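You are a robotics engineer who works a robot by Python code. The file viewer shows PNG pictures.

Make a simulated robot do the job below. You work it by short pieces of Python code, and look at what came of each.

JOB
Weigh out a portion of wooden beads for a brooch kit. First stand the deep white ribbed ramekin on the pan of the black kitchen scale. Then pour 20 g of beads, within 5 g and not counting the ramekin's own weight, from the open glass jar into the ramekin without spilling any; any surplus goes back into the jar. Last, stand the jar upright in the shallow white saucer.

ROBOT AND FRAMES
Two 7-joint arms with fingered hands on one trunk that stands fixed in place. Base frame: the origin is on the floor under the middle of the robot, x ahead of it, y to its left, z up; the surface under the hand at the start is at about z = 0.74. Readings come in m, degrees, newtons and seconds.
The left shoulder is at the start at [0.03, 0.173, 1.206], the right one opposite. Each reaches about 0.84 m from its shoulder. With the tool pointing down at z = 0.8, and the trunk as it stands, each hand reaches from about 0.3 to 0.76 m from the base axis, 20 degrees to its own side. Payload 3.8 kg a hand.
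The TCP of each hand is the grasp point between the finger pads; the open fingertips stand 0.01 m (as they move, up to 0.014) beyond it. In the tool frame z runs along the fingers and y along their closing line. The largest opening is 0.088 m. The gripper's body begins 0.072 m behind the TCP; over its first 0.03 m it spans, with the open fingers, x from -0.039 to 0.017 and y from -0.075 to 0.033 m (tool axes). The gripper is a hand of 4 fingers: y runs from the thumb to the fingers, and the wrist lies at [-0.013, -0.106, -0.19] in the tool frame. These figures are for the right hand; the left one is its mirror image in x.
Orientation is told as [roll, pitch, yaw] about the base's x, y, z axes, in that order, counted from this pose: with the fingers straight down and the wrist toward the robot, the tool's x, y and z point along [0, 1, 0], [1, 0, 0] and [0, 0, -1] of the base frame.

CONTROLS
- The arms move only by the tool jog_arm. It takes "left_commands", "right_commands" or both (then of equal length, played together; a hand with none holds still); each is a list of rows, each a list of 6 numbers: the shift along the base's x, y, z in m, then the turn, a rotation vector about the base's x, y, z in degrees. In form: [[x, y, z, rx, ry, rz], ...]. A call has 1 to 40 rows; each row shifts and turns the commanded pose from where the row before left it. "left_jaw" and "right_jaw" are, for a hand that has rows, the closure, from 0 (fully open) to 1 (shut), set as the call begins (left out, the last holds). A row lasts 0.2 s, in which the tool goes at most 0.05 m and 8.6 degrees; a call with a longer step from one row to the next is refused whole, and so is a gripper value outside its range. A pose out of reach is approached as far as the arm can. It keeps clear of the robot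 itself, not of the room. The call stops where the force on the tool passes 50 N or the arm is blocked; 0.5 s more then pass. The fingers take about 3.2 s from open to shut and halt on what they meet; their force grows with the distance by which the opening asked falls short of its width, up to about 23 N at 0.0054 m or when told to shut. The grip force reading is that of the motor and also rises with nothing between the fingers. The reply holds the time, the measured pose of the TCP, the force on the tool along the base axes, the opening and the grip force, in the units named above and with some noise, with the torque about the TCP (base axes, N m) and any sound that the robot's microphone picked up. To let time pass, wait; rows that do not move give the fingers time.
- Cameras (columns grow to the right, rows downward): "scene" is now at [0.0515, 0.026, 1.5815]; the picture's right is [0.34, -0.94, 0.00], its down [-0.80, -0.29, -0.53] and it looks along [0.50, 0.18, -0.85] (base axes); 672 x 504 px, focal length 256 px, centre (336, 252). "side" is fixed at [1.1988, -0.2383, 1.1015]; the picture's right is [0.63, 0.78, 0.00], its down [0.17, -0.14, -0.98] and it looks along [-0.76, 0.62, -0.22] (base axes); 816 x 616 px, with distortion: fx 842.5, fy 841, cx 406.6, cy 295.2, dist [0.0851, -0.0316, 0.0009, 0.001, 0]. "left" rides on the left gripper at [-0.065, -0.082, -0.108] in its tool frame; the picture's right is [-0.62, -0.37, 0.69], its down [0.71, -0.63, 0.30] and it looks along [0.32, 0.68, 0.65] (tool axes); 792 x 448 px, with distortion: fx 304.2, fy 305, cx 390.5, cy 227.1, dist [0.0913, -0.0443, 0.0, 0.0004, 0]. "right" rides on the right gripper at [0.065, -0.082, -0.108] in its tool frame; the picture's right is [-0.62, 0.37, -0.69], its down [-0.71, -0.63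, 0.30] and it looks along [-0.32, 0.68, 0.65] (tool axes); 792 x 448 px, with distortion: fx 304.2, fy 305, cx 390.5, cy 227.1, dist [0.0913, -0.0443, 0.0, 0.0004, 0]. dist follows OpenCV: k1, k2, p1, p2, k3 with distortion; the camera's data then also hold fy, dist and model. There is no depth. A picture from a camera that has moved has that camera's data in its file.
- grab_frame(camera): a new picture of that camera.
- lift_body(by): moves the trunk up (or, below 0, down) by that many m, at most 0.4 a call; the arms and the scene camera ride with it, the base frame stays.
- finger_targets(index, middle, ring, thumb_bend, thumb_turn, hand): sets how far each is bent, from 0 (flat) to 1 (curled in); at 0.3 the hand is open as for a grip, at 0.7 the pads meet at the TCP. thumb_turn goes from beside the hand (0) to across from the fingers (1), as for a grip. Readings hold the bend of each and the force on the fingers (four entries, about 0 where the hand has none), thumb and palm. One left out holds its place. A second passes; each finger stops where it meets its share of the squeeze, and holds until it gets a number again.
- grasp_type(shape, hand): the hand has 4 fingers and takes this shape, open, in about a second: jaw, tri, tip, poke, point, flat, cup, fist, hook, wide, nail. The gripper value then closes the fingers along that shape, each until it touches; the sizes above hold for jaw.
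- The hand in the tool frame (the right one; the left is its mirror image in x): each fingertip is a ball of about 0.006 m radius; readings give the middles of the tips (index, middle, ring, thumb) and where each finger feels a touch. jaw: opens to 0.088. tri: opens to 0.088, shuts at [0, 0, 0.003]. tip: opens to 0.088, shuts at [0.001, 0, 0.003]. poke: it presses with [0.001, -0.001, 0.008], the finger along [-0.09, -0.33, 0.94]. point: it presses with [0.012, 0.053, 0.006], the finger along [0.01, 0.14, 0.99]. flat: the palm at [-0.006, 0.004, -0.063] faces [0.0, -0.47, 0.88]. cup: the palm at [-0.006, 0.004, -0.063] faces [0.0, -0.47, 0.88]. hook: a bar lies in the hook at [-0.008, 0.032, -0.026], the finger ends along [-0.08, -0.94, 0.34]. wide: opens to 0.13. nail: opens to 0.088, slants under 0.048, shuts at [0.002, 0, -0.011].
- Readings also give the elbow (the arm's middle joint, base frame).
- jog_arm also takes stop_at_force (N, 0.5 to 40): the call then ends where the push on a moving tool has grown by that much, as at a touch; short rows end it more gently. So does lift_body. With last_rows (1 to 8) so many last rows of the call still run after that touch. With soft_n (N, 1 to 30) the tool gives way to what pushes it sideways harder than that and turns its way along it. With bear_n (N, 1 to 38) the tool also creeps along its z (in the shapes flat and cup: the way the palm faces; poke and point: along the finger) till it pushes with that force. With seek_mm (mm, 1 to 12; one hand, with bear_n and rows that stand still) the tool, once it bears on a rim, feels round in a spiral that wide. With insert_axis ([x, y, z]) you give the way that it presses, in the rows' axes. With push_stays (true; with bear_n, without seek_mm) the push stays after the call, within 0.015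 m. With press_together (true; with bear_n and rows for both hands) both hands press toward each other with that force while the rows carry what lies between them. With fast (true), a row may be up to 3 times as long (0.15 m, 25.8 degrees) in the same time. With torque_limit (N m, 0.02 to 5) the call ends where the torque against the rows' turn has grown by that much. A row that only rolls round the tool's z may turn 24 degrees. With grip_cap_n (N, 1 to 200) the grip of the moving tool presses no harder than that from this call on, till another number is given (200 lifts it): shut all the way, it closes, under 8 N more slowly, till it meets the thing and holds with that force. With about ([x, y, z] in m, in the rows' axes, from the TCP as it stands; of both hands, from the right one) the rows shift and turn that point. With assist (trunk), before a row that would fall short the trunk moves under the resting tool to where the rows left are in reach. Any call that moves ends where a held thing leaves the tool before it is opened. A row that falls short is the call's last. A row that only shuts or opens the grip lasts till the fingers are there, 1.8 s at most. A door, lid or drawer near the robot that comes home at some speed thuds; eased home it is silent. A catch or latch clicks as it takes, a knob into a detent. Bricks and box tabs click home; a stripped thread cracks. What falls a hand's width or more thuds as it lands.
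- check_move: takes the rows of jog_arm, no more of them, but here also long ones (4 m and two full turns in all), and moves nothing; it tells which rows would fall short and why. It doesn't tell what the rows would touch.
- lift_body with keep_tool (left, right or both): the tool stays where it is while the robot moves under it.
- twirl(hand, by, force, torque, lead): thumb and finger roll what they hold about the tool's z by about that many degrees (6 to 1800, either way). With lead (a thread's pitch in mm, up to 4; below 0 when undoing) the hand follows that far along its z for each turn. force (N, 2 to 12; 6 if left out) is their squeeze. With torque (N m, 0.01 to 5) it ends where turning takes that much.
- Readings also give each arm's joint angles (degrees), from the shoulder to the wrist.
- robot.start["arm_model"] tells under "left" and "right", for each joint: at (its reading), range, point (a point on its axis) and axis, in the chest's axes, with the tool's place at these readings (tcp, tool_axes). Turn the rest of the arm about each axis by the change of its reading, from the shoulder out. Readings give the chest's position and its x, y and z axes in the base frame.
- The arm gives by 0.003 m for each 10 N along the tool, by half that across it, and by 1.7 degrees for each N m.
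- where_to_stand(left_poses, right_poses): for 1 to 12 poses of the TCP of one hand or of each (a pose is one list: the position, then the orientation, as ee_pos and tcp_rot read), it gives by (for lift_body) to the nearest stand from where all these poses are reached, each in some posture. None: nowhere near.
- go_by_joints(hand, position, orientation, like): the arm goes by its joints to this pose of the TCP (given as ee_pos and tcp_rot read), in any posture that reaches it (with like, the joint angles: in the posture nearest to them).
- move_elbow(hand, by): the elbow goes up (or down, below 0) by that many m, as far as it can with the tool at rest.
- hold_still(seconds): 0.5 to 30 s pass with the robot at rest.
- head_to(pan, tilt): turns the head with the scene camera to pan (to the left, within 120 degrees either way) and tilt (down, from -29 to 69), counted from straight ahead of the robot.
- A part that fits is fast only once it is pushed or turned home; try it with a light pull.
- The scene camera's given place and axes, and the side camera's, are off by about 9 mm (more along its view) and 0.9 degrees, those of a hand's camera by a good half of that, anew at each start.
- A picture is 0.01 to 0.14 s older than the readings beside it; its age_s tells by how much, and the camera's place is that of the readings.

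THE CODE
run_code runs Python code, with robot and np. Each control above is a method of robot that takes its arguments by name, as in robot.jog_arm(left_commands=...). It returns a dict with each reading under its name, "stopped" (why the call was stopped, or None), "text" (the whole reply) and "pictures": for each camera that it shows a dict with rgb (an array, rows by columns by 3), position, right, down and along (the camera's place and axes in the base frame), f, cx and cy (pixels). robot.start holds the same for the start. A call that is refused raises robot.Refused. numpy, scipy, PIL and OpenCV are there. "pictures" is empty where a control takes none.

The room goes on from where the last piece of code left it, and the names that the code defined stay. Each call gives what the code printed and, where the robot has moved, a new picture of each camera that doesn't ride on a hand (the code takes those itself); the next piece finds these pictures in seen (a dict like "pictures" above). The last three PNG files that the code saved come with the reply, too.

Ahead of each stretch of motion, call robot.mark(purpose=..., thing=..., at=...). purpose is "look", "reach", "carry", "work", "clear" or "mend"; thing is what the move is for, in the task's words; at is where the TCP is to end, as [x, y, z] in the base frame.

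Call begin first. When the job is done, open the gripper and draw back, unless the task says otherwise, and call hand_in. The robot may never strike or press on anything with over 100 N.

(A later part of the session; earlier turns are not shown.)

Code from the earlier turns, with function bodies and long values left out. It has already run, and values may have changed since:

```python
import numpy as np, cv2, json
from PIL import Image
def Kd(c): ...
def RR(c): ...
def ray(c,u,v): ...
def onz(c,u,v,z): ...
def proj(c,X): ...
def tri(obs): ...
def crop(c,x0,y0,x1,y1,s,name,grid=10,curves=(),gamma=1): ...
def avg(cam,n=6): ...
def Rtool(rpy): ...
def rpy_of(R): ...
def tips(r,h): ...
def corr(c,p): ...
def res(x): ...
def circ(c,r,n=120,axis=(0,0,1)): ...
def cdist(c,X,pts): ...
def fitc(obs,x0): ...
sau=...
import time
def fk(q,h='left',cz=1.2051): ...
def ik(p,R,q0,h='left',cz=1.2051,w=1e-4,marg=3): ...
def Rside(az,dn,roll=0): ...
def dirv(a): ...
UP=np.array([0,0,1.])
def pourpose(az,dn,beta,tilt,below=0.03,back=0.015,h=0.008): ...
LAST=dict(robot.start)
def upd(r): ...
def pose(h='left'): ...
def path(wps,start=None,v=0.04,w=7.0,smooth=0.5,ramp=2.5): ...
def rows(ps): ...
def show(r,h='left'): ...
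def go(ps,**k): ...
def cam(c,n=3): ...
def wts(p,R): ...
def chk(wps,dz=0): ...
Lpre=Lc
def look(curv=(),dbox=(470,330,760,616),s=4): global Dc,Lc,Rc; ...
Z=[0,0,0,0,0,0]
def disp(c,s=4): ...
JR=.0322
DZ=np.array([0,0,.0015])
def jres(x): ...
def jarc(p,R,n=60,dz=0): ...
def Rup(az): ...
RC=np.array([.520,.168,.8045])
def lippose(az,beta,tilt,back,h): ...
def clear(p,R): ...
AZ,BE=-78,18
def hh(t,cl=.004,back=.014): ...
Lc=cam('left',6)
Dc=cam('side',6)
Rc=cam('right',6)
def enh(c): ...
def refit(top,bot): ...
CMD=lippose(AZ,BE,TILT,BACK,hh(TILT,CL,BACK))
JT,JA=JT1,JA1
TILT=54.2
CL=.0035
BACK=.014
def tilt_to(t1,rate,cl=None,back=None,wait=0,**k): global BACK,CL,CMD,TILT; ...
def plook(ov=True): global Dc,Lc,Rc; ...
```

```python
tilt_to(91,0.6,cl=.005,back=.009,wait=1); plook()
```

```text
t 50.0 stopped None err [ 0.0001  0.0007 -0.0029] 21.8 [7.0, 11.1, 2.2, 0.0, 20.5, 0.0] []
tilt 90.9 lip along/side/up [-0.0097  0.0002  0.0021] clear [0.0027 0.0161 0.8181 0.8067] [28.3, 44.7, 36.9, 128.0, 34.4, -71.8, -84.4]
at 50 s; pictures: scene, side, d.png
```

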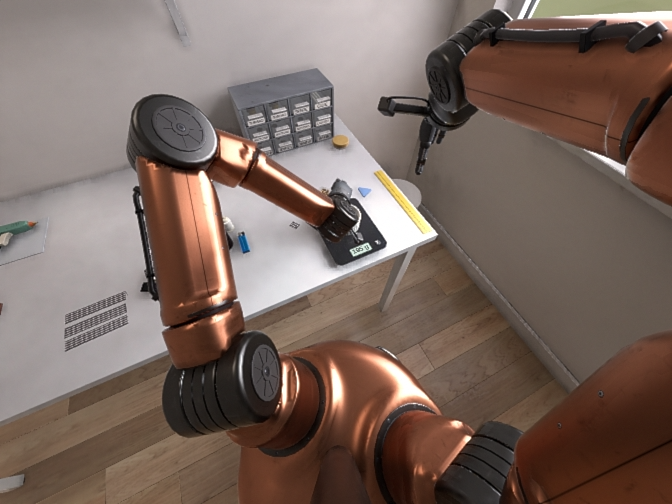

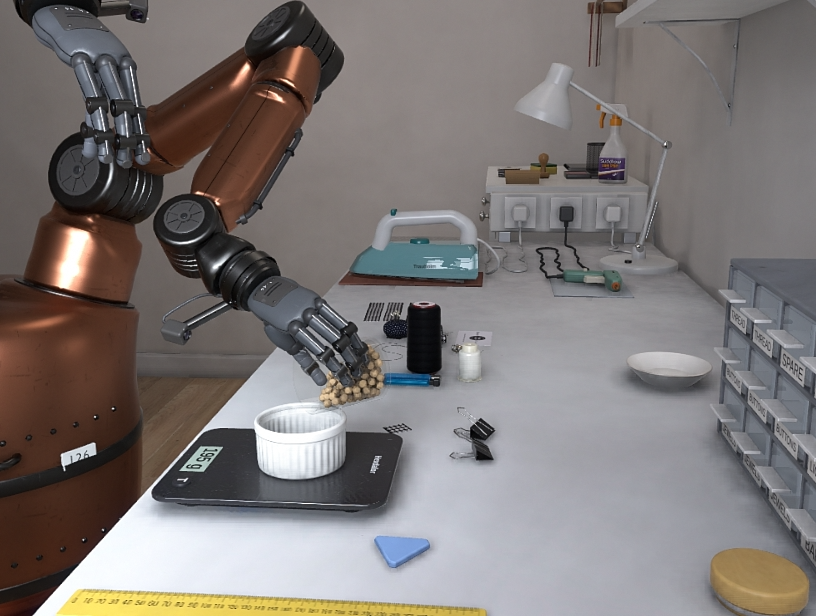

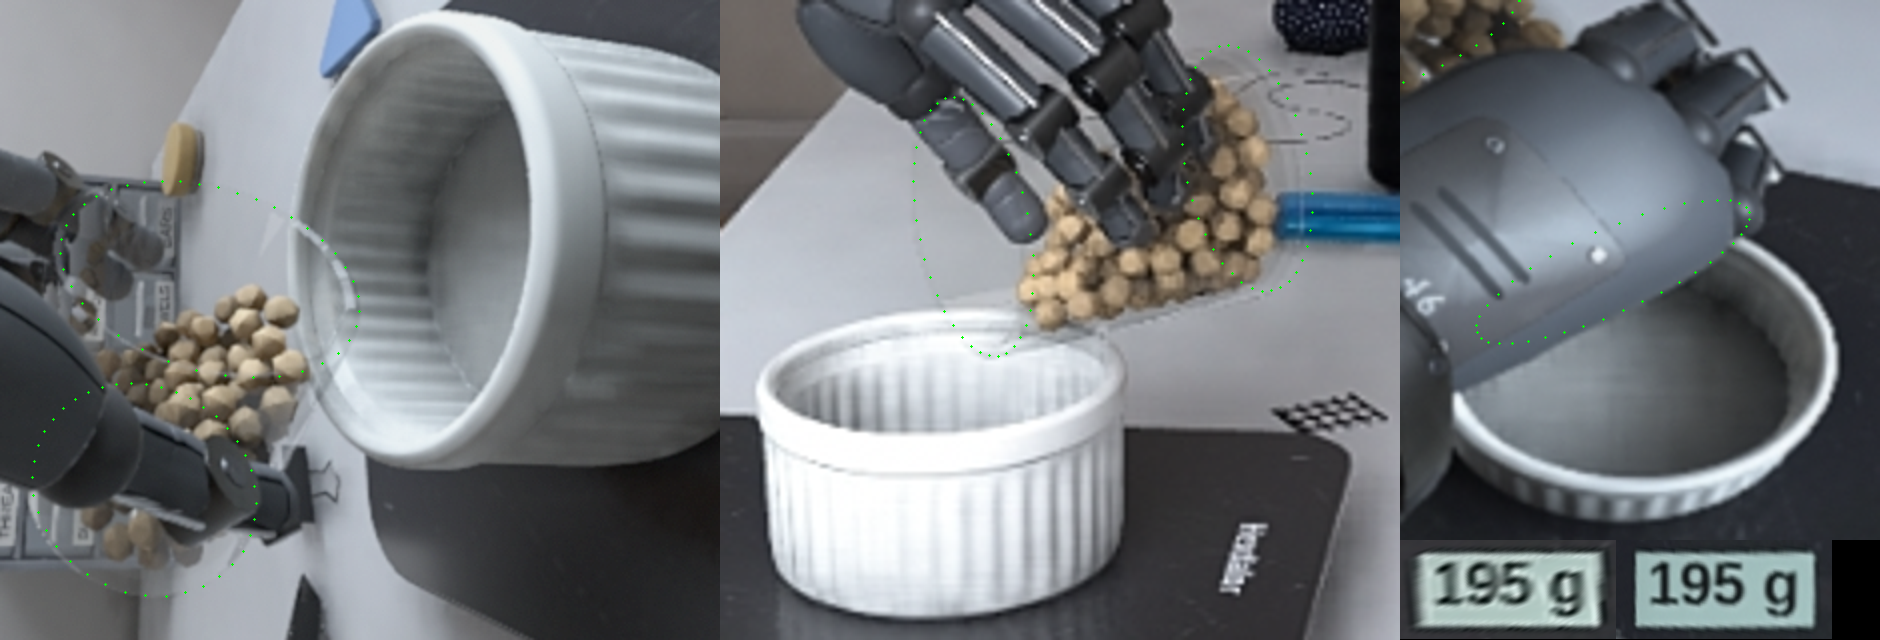

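```python
tilt_to(95,0.6,wait=1); plook(False)
```

```text
t 51.7 stopped None err [ 0.0009  0.0016 -0.0007] 21.9 [7.1, 10.9, 1.8, 0.0, 19.9, 0.1] []
tilt 94.8 lip along/side/up [-0.0105  0.0008  0.0044] clear [0.0071 0.0198 0.8224 0.8089] [26.8, 45.9, 36.7, 128.1, 34.5, -75.6, -86.8]
at 52 s; pictures: scene, side, d.png
```

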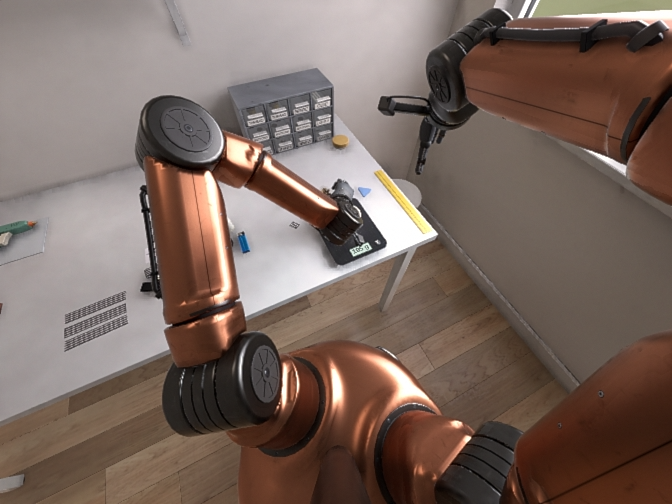

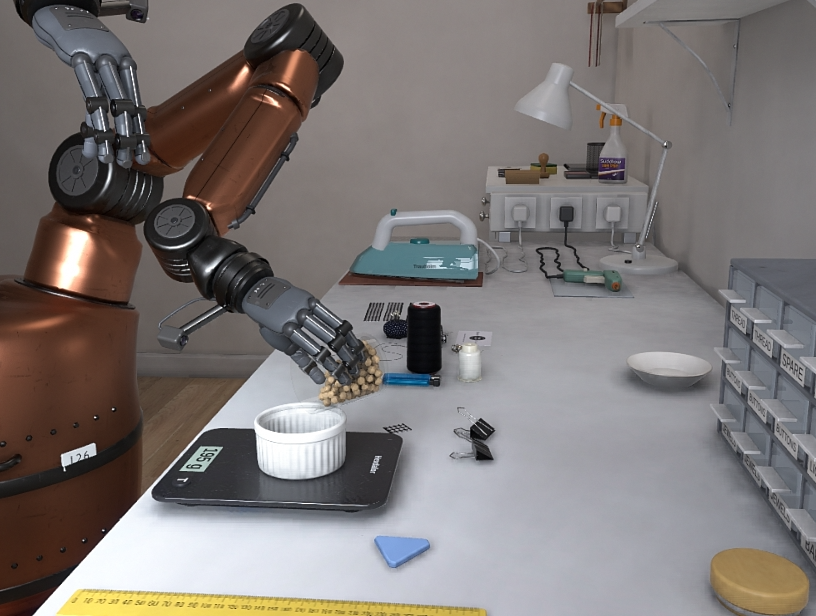

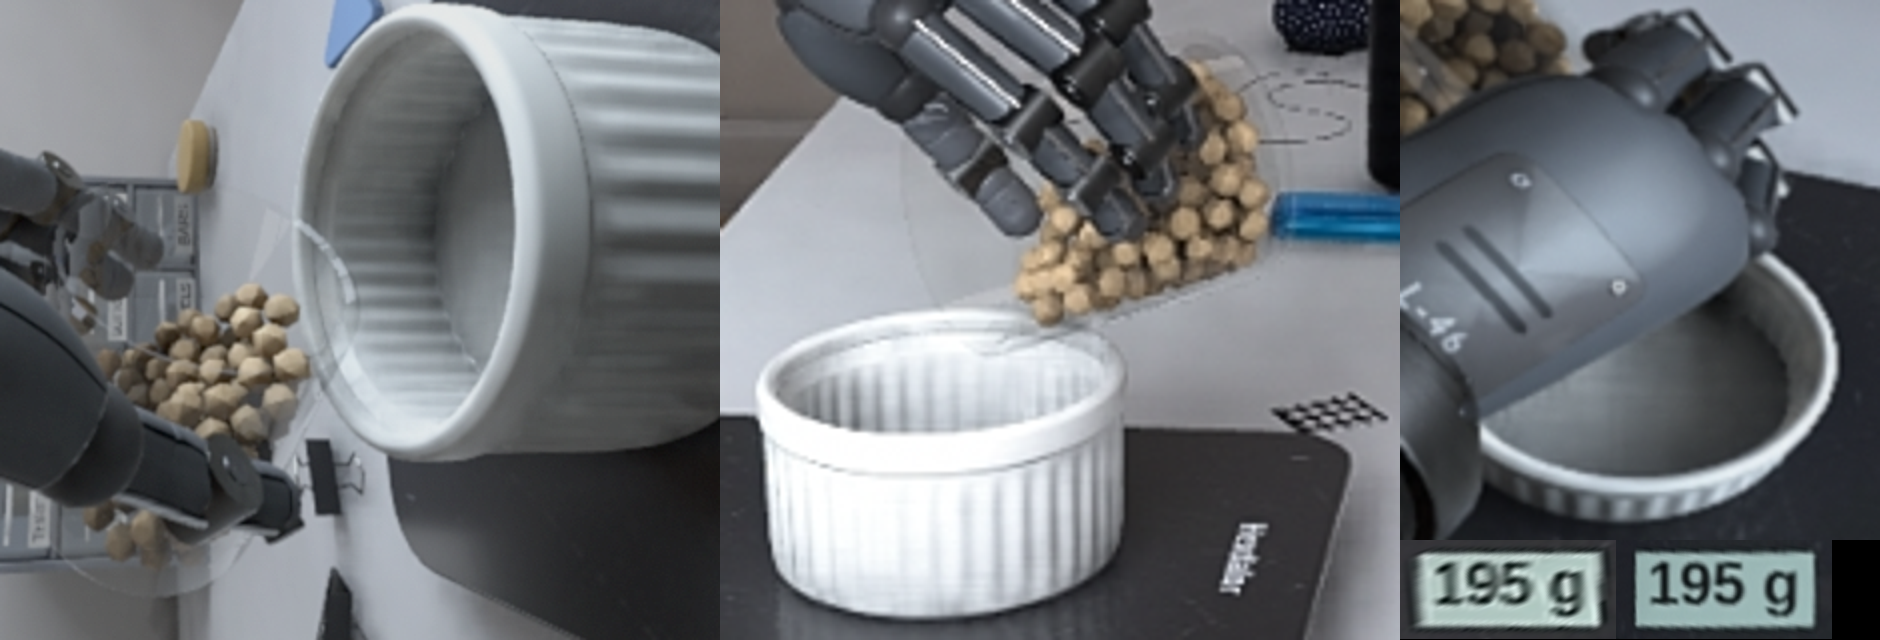

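```python
tilt_to(98,0.5,cl=.003,wait=1); plook(False)
```

```text
t 53.2 stopped None err [-0.      0.     -0.0012] 21.8 [7.0, 10.9, 1.9, 0.0, 19.8, 0.0] []
tilt 97.6 lip along/side/up [-0.0088  0.      0.002 ] clear [0.0065 0.0183 0.8214 0.8065] [24.7, 47.0, 35.4, 127.7, 34.5, -78.4, -88.1]
at 56 s; pictures: scene, side, d.png
```

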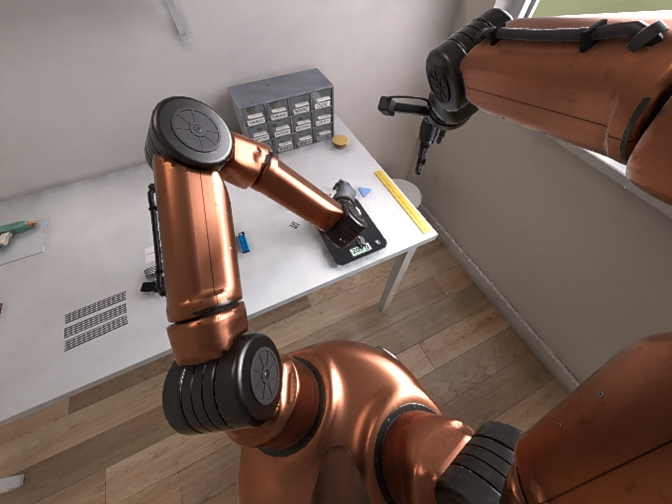

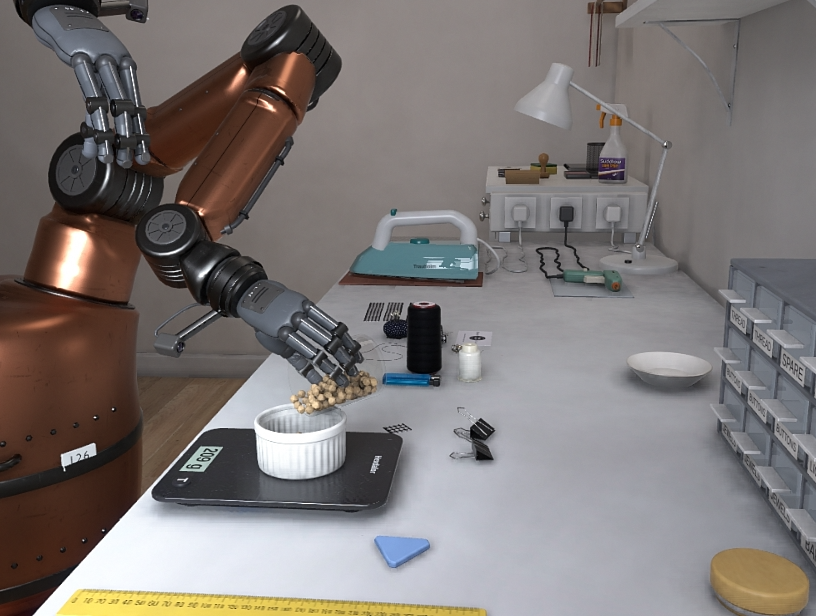

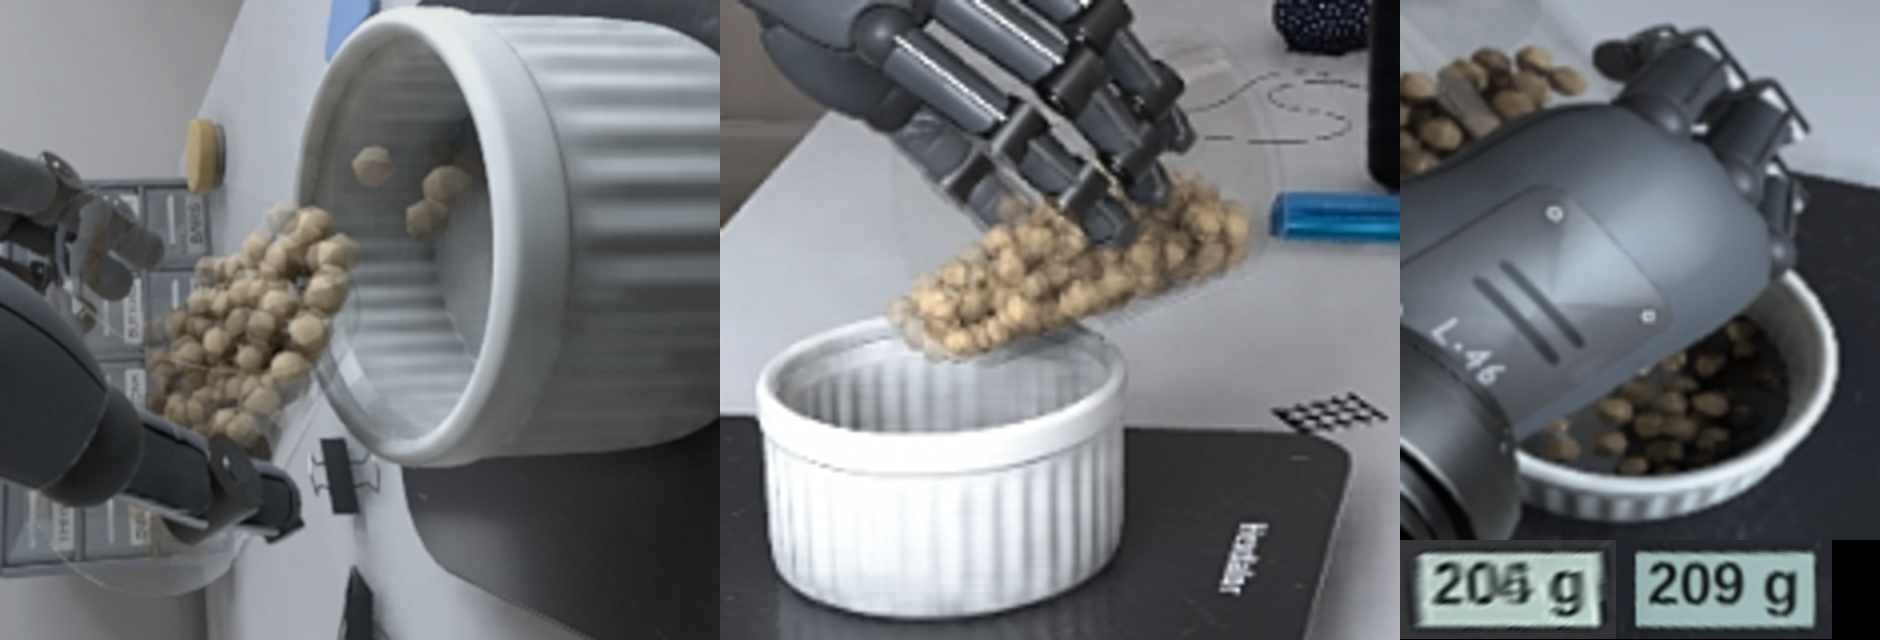

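```python
plook(False)
crop(Lc,380,180,600,380,5,'a.png',grid=0,gamma=.7)
crop(Dc,140,330,450,540,4,'b.png',grid=0)
```

```text
tilt 97.6 lip along/side/up [-0.0088  0.      0.002 ] clear [0.0065 0.0183 0.8214 0.8065] [24.7, 47.0, 35.4, 127.7, 34.5, -78.4, -88.1]
at 56 s; pictures: d.png, a.png, b.png
```

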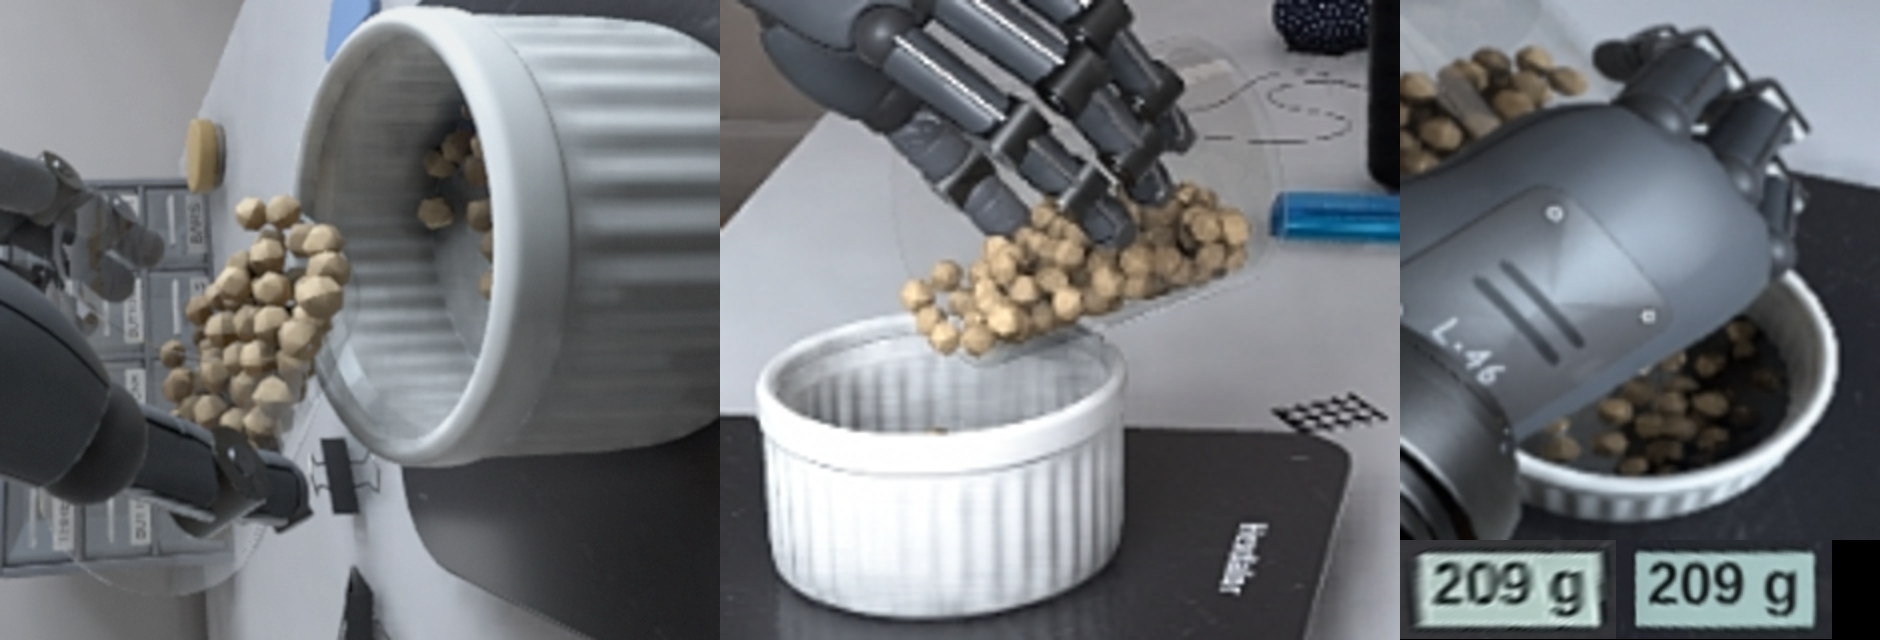

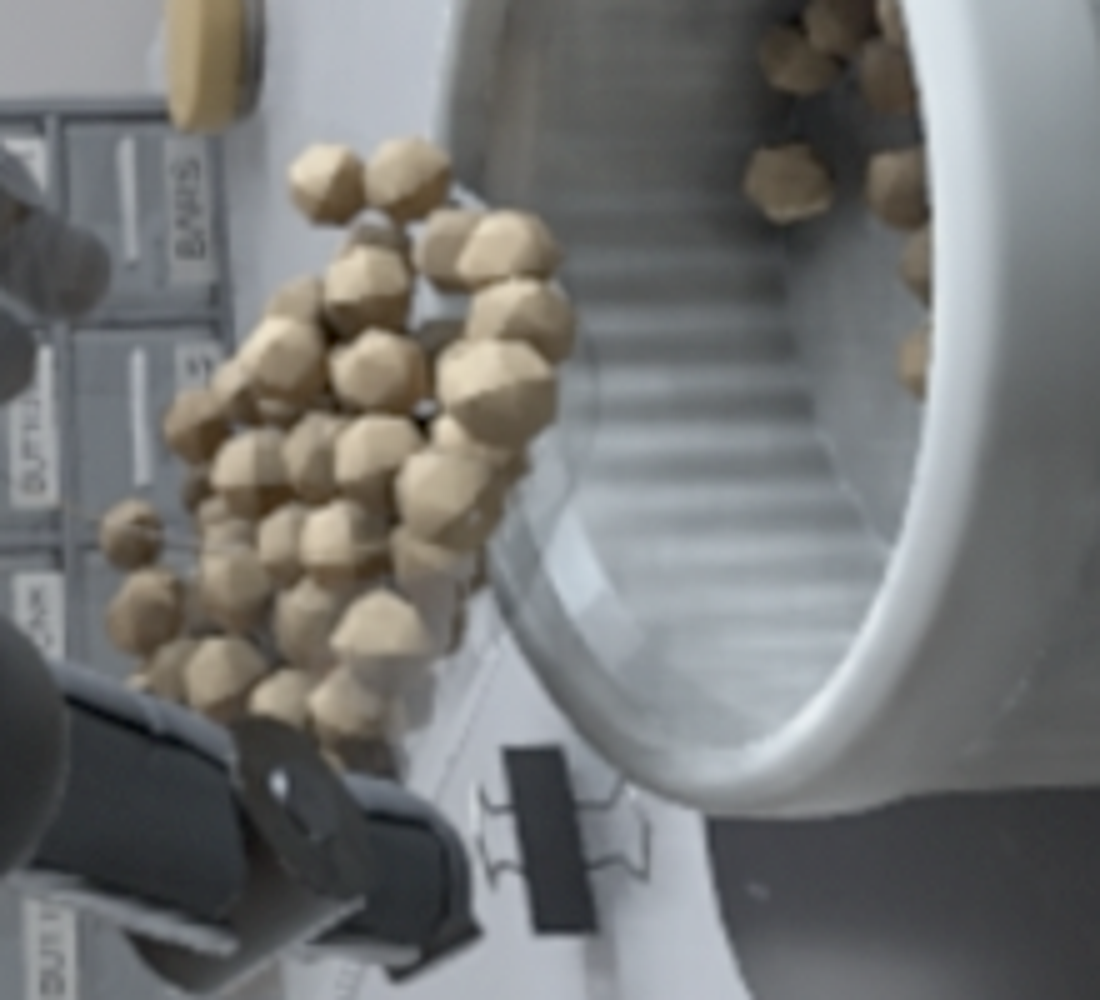

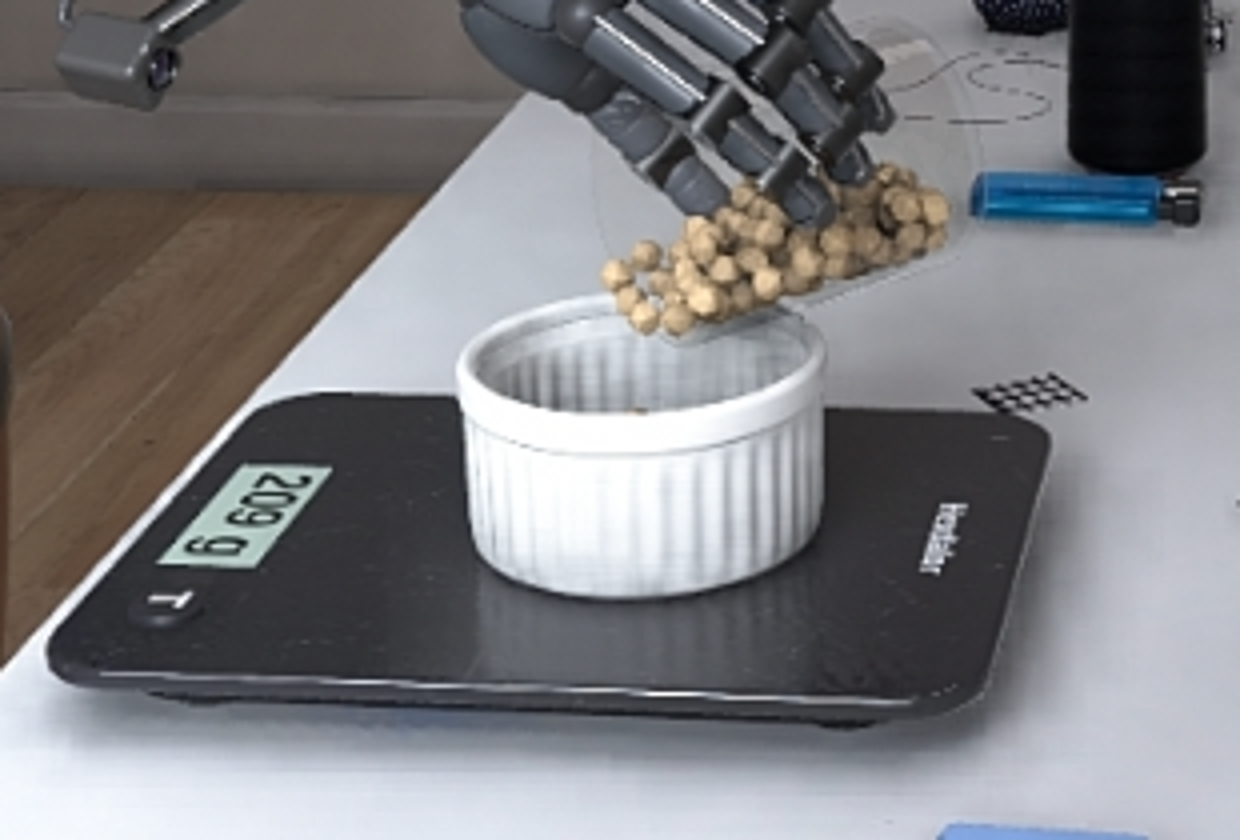

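```python
def dip(ts,wait=4):
    global TILT,CMD
    ps=[CMD]+[lippose(AZ,BE,t,BACK,hh(t,CL,BACK)) for t in ts]
    r=upd(robot.jog_arm(left_commands=rows(ps)+[Z]*wait)); TILT=ts[-1]; CMD=ps[-1]
    print('t',r['clock'],'stopped',r['stopped'],r['left_finger forces'],[l for l in r['text'].split('\n') if not l.startswith(('left','right','chest','head','trunk','clock'))])
    time.sleep(1.0); plook(False)
dip([100,102,97.5])
```

```text
t 57.4 stopped None [9.1, 9.4, 2.1, 0.0, 20.9, 0.1] []
tilt 97.6 lip along/side/up [-0.0099 -0.0008  0.0011] clear [0.0055 0.018  0.8206 0.8056] [24.5, 46.9, 35.0, 127.6, 34.5, -78.0, -87.8]
at 57 s; pictures: scene, side, d.png
```

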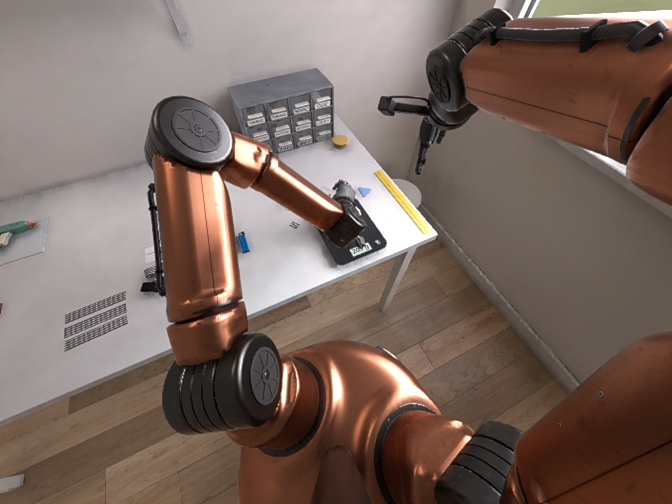

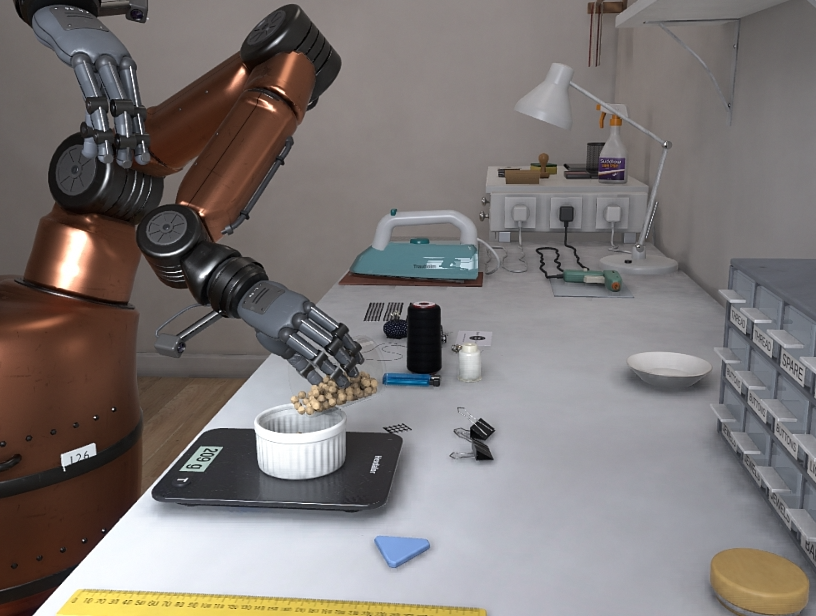

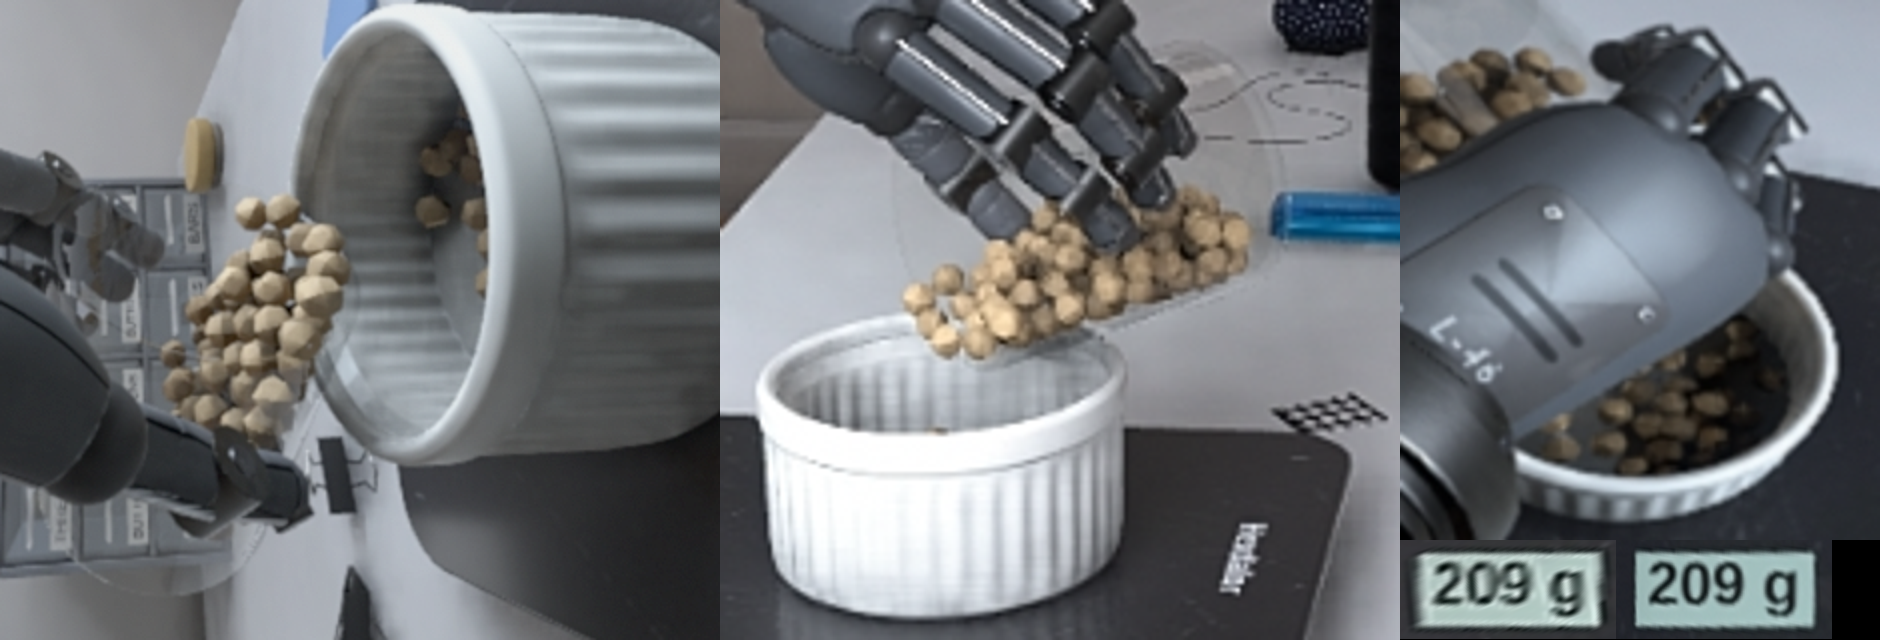

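```python
dip([101.5,105,98.5],wait=3)
```

```text
t 58.7 stopped None [9.1, 9.2, 2.9, 0.1, 21.5, 0.0] []
tilt 98.4 lip along/side/up [-0.0079  0.0015  0.001 ] clear [0.0061 0.0173 0.8209 0.8055] [24.3, 47.2, 35.4, 127.6, 34.9, -79.0, -88.7]
at 60 s; pictures: scene, side, d.png
```

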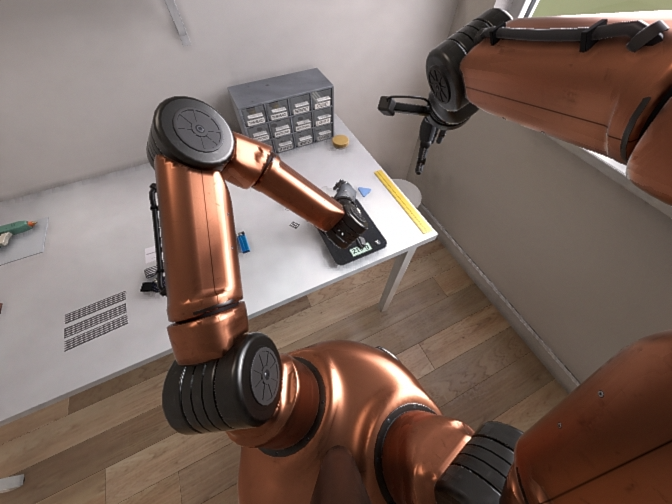

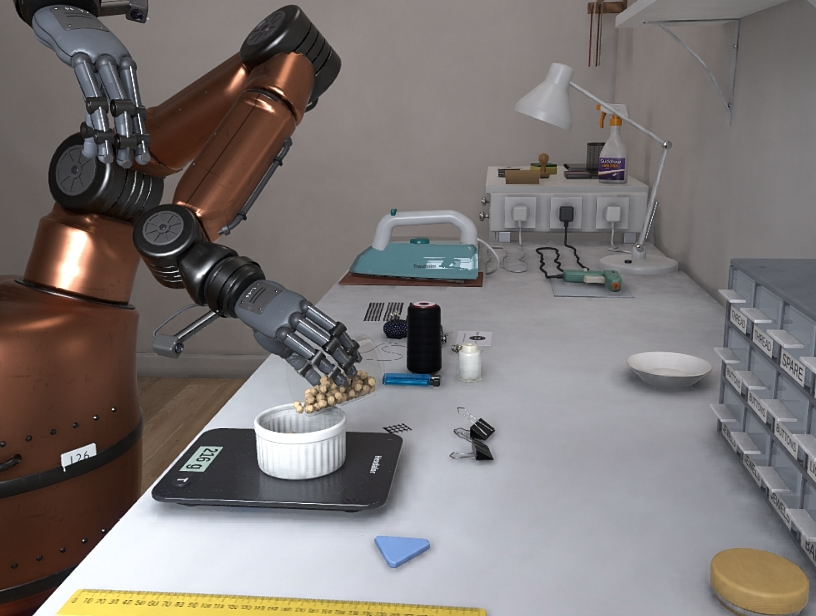

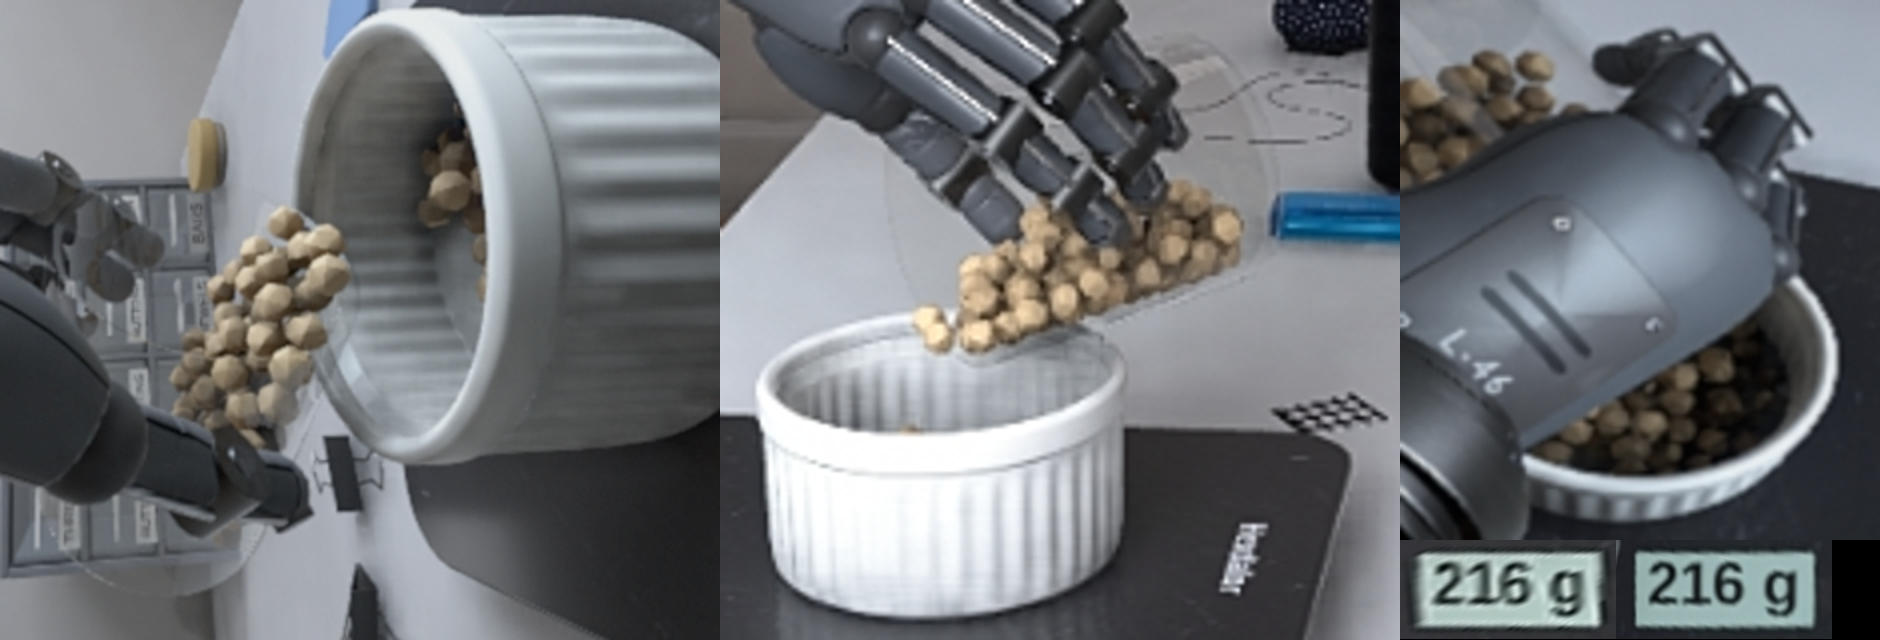

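```python
n=16; s=.5-.5*np.cos(np.pi*np.linspace(0,1,n+1))
ps=[CMD]
for f in s[1:]:
    t=TILT+(38-TILT)*f; cl=np.interp(t,[38,80,91,98.5],[.011,.008,.007,.003]); b=np.interp(t,[38,60,98.5],[.018,.011,.009])
    ps.append(lippose(AZ,BE,t,b,hh(t,cl,b)))
print(np.array([clear(*q) for q in ps]).min(0), np.abs(rows(ps)).max(0))
robot.mark(purpose="work",thing="end the pour, right the glass jar",at=[float(x) for x in ps[-1][0]])
r=go(ps); CMD=ps[-1]; show(r); time.sleep(.5); plook(True)
crop(Rc,0,0,400,448,3,'r.png',grid=0)
```

```text
[0.0071 0.0196 0.8225 0.792 ] [0.0003 0.0029 0.0011 5.8692 0.6169 0.    ]
stopped: None
clock: 63.6
left_ee_pos: [0.5286, 0.2292, 0.8541]
left_tcp_rot: [-23.4, -12.7, 6.9]
left_force: [-0.3, -0.9, -2.4]
left_wrist_torque: [-0.02, -0.01, -0.02]
left_finger_gap: 0.0643
left_grip_force: 22.3
left_shape: wide
left_bend: [0.47, 0.47, 0.5, 0.36, 0.98]
left_finger forces: [8.9, 9.9, 3.4, 0.0, 21.8, 0.0]
left_fingertips: [[-0.005, 0.0309, 0.0038], [0.01, 0.031, 0.0046], [0.0226, 0.0278, 0.0004], [-0.0023, -0.041, 0.0038]]
left_touch: [[-0.0049, 0.0278, 0.0037], [0.0101, 0.028, 0.0042], [0.022, 0.0255, 0.0025], [-0.0015, -0.0377, 0.0043]]
left_joint angles: [63.7, 42.6, 56.6, 120.3, 31.2, -19.3, -62.8]
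left_elbow: [0.1596, 0.4348, 1.1463]
left joints allow a turn about the tool's z of: [200.0, -350.0]
trunk travel left (down, up): [-0.012, 0.578]
chest position: [-0.0, -0.0001, 1.0063]
tilt 37.8 lip along/side/up [-0.0185 -0.0003  0.051 ] clear [0.0111 0.0347 0.834  0.7933] [63.7, 42.6, 56.6, 120.3, 31.2, -19.3, -62.8]
at 64 s; pictures: scene, side, d.png, r.png
```

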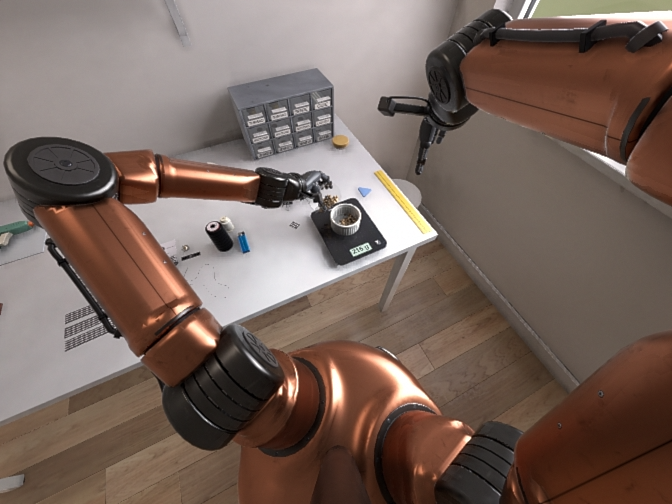

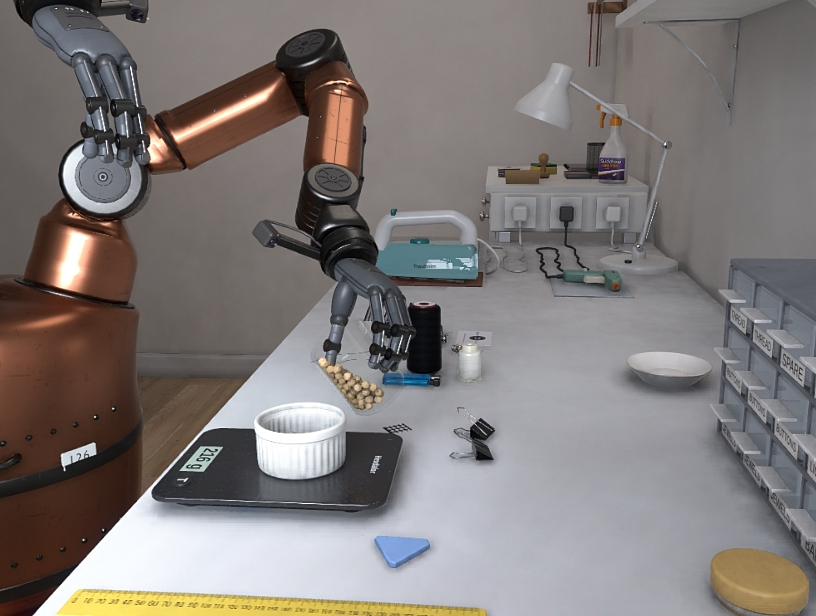

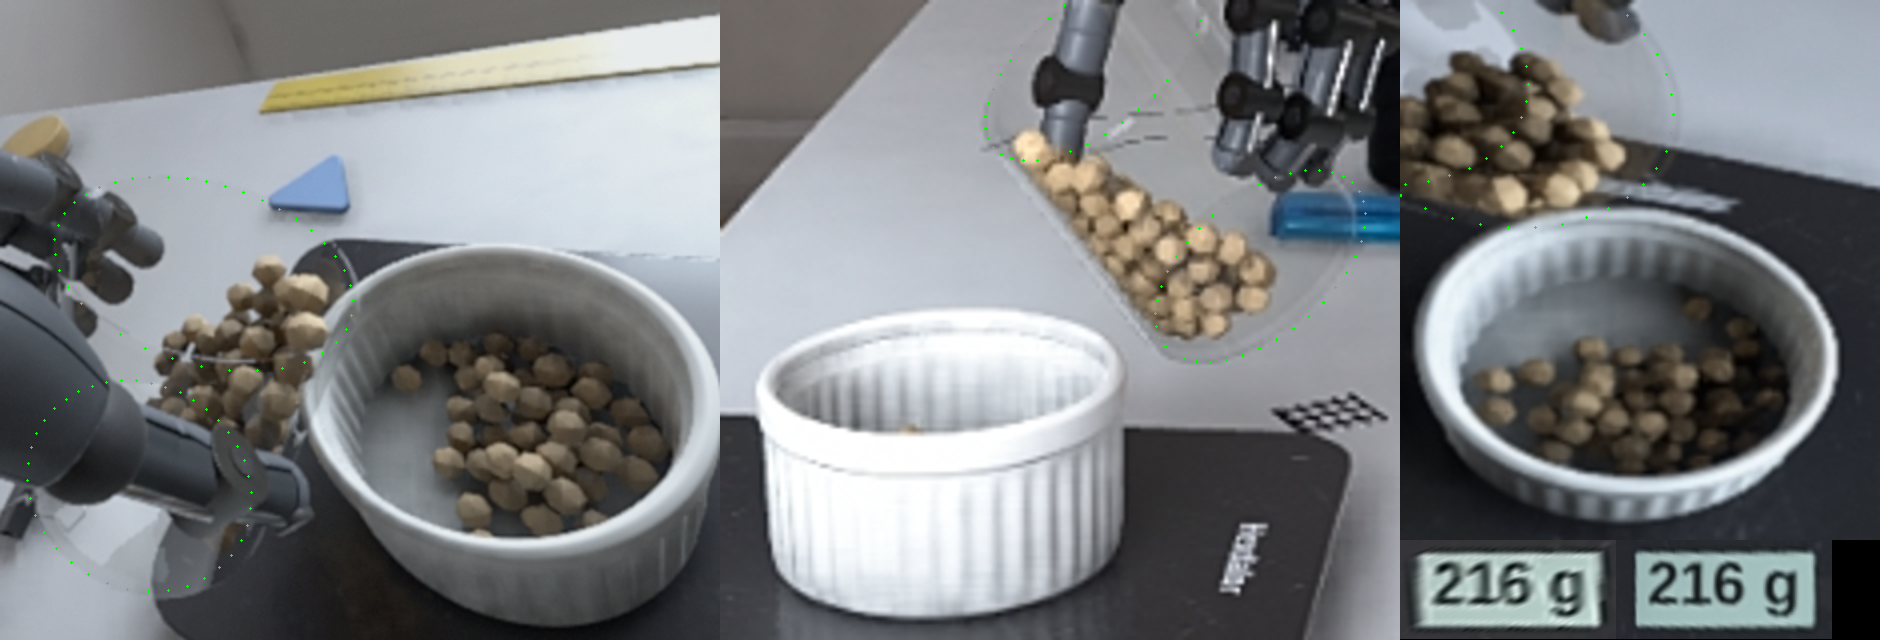

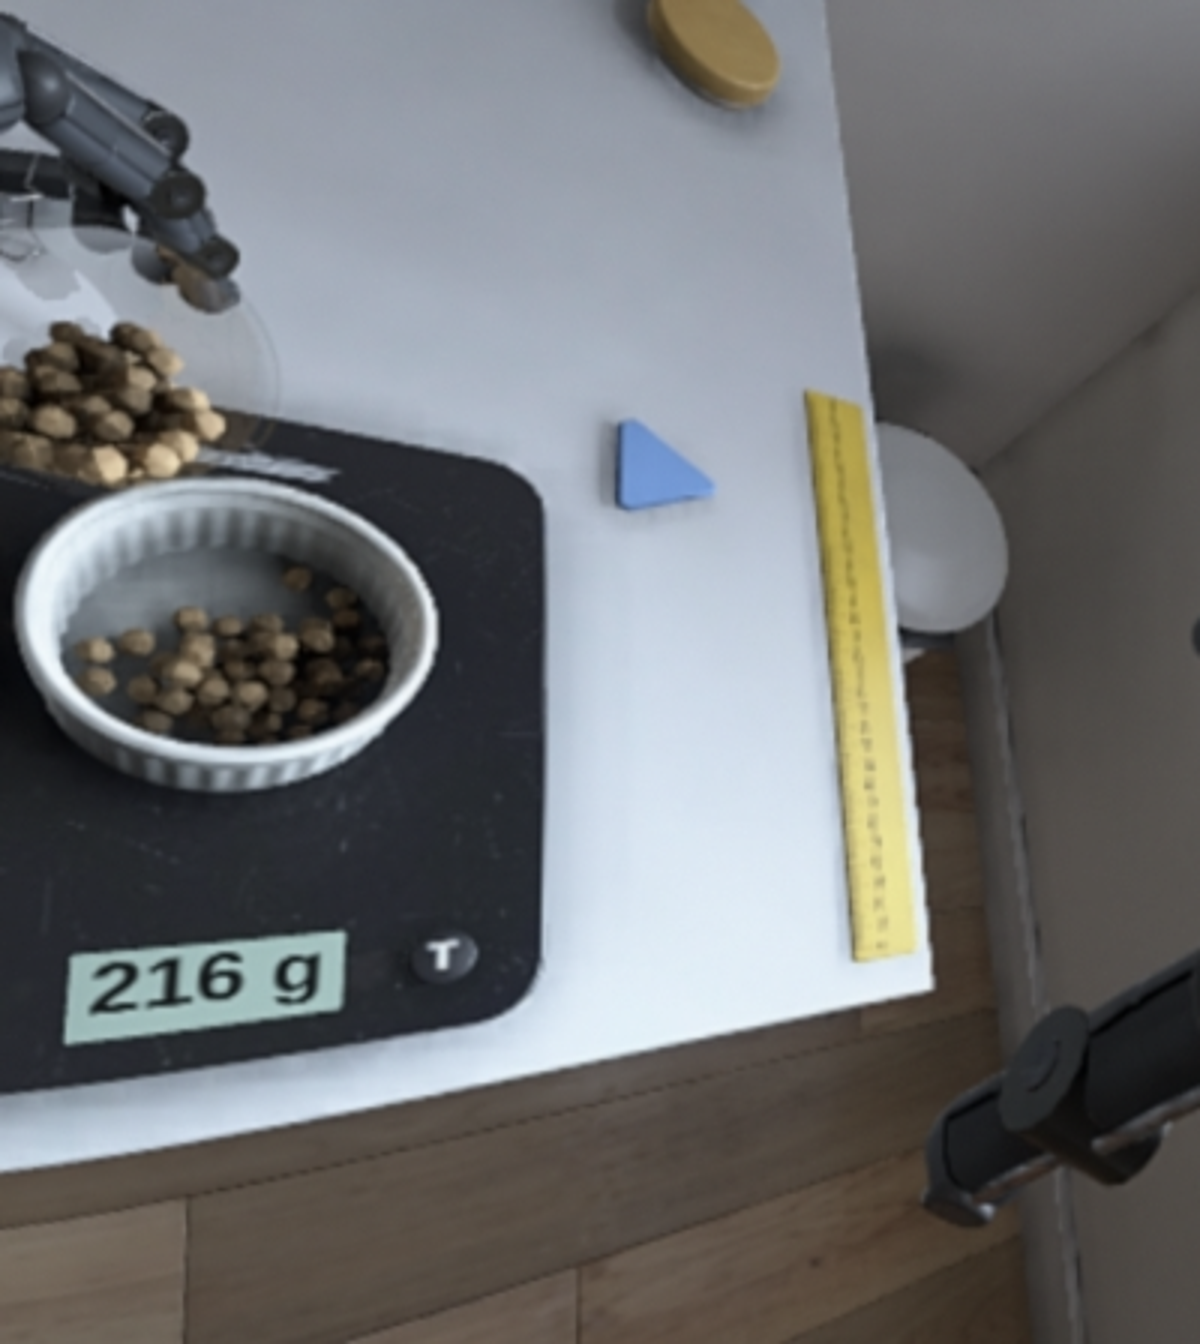

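```python
Sc=cam('scene',6)
cv=[circ(sau[:3],sau[3],60),circ([sau[0],sau[1],.749],.034,40)]
crop(Lpre,0,155,130,255,10,'a.png',curves=[c-DZ for c in cv])
crop(Sc,180,150,232,198,20,'b.png',curves=cv)
crop(Dc,618,340,720,400,12,'c.png',curves=cv)
```

```text
at 64 s; pictures: a.png, b.png, c.png
```

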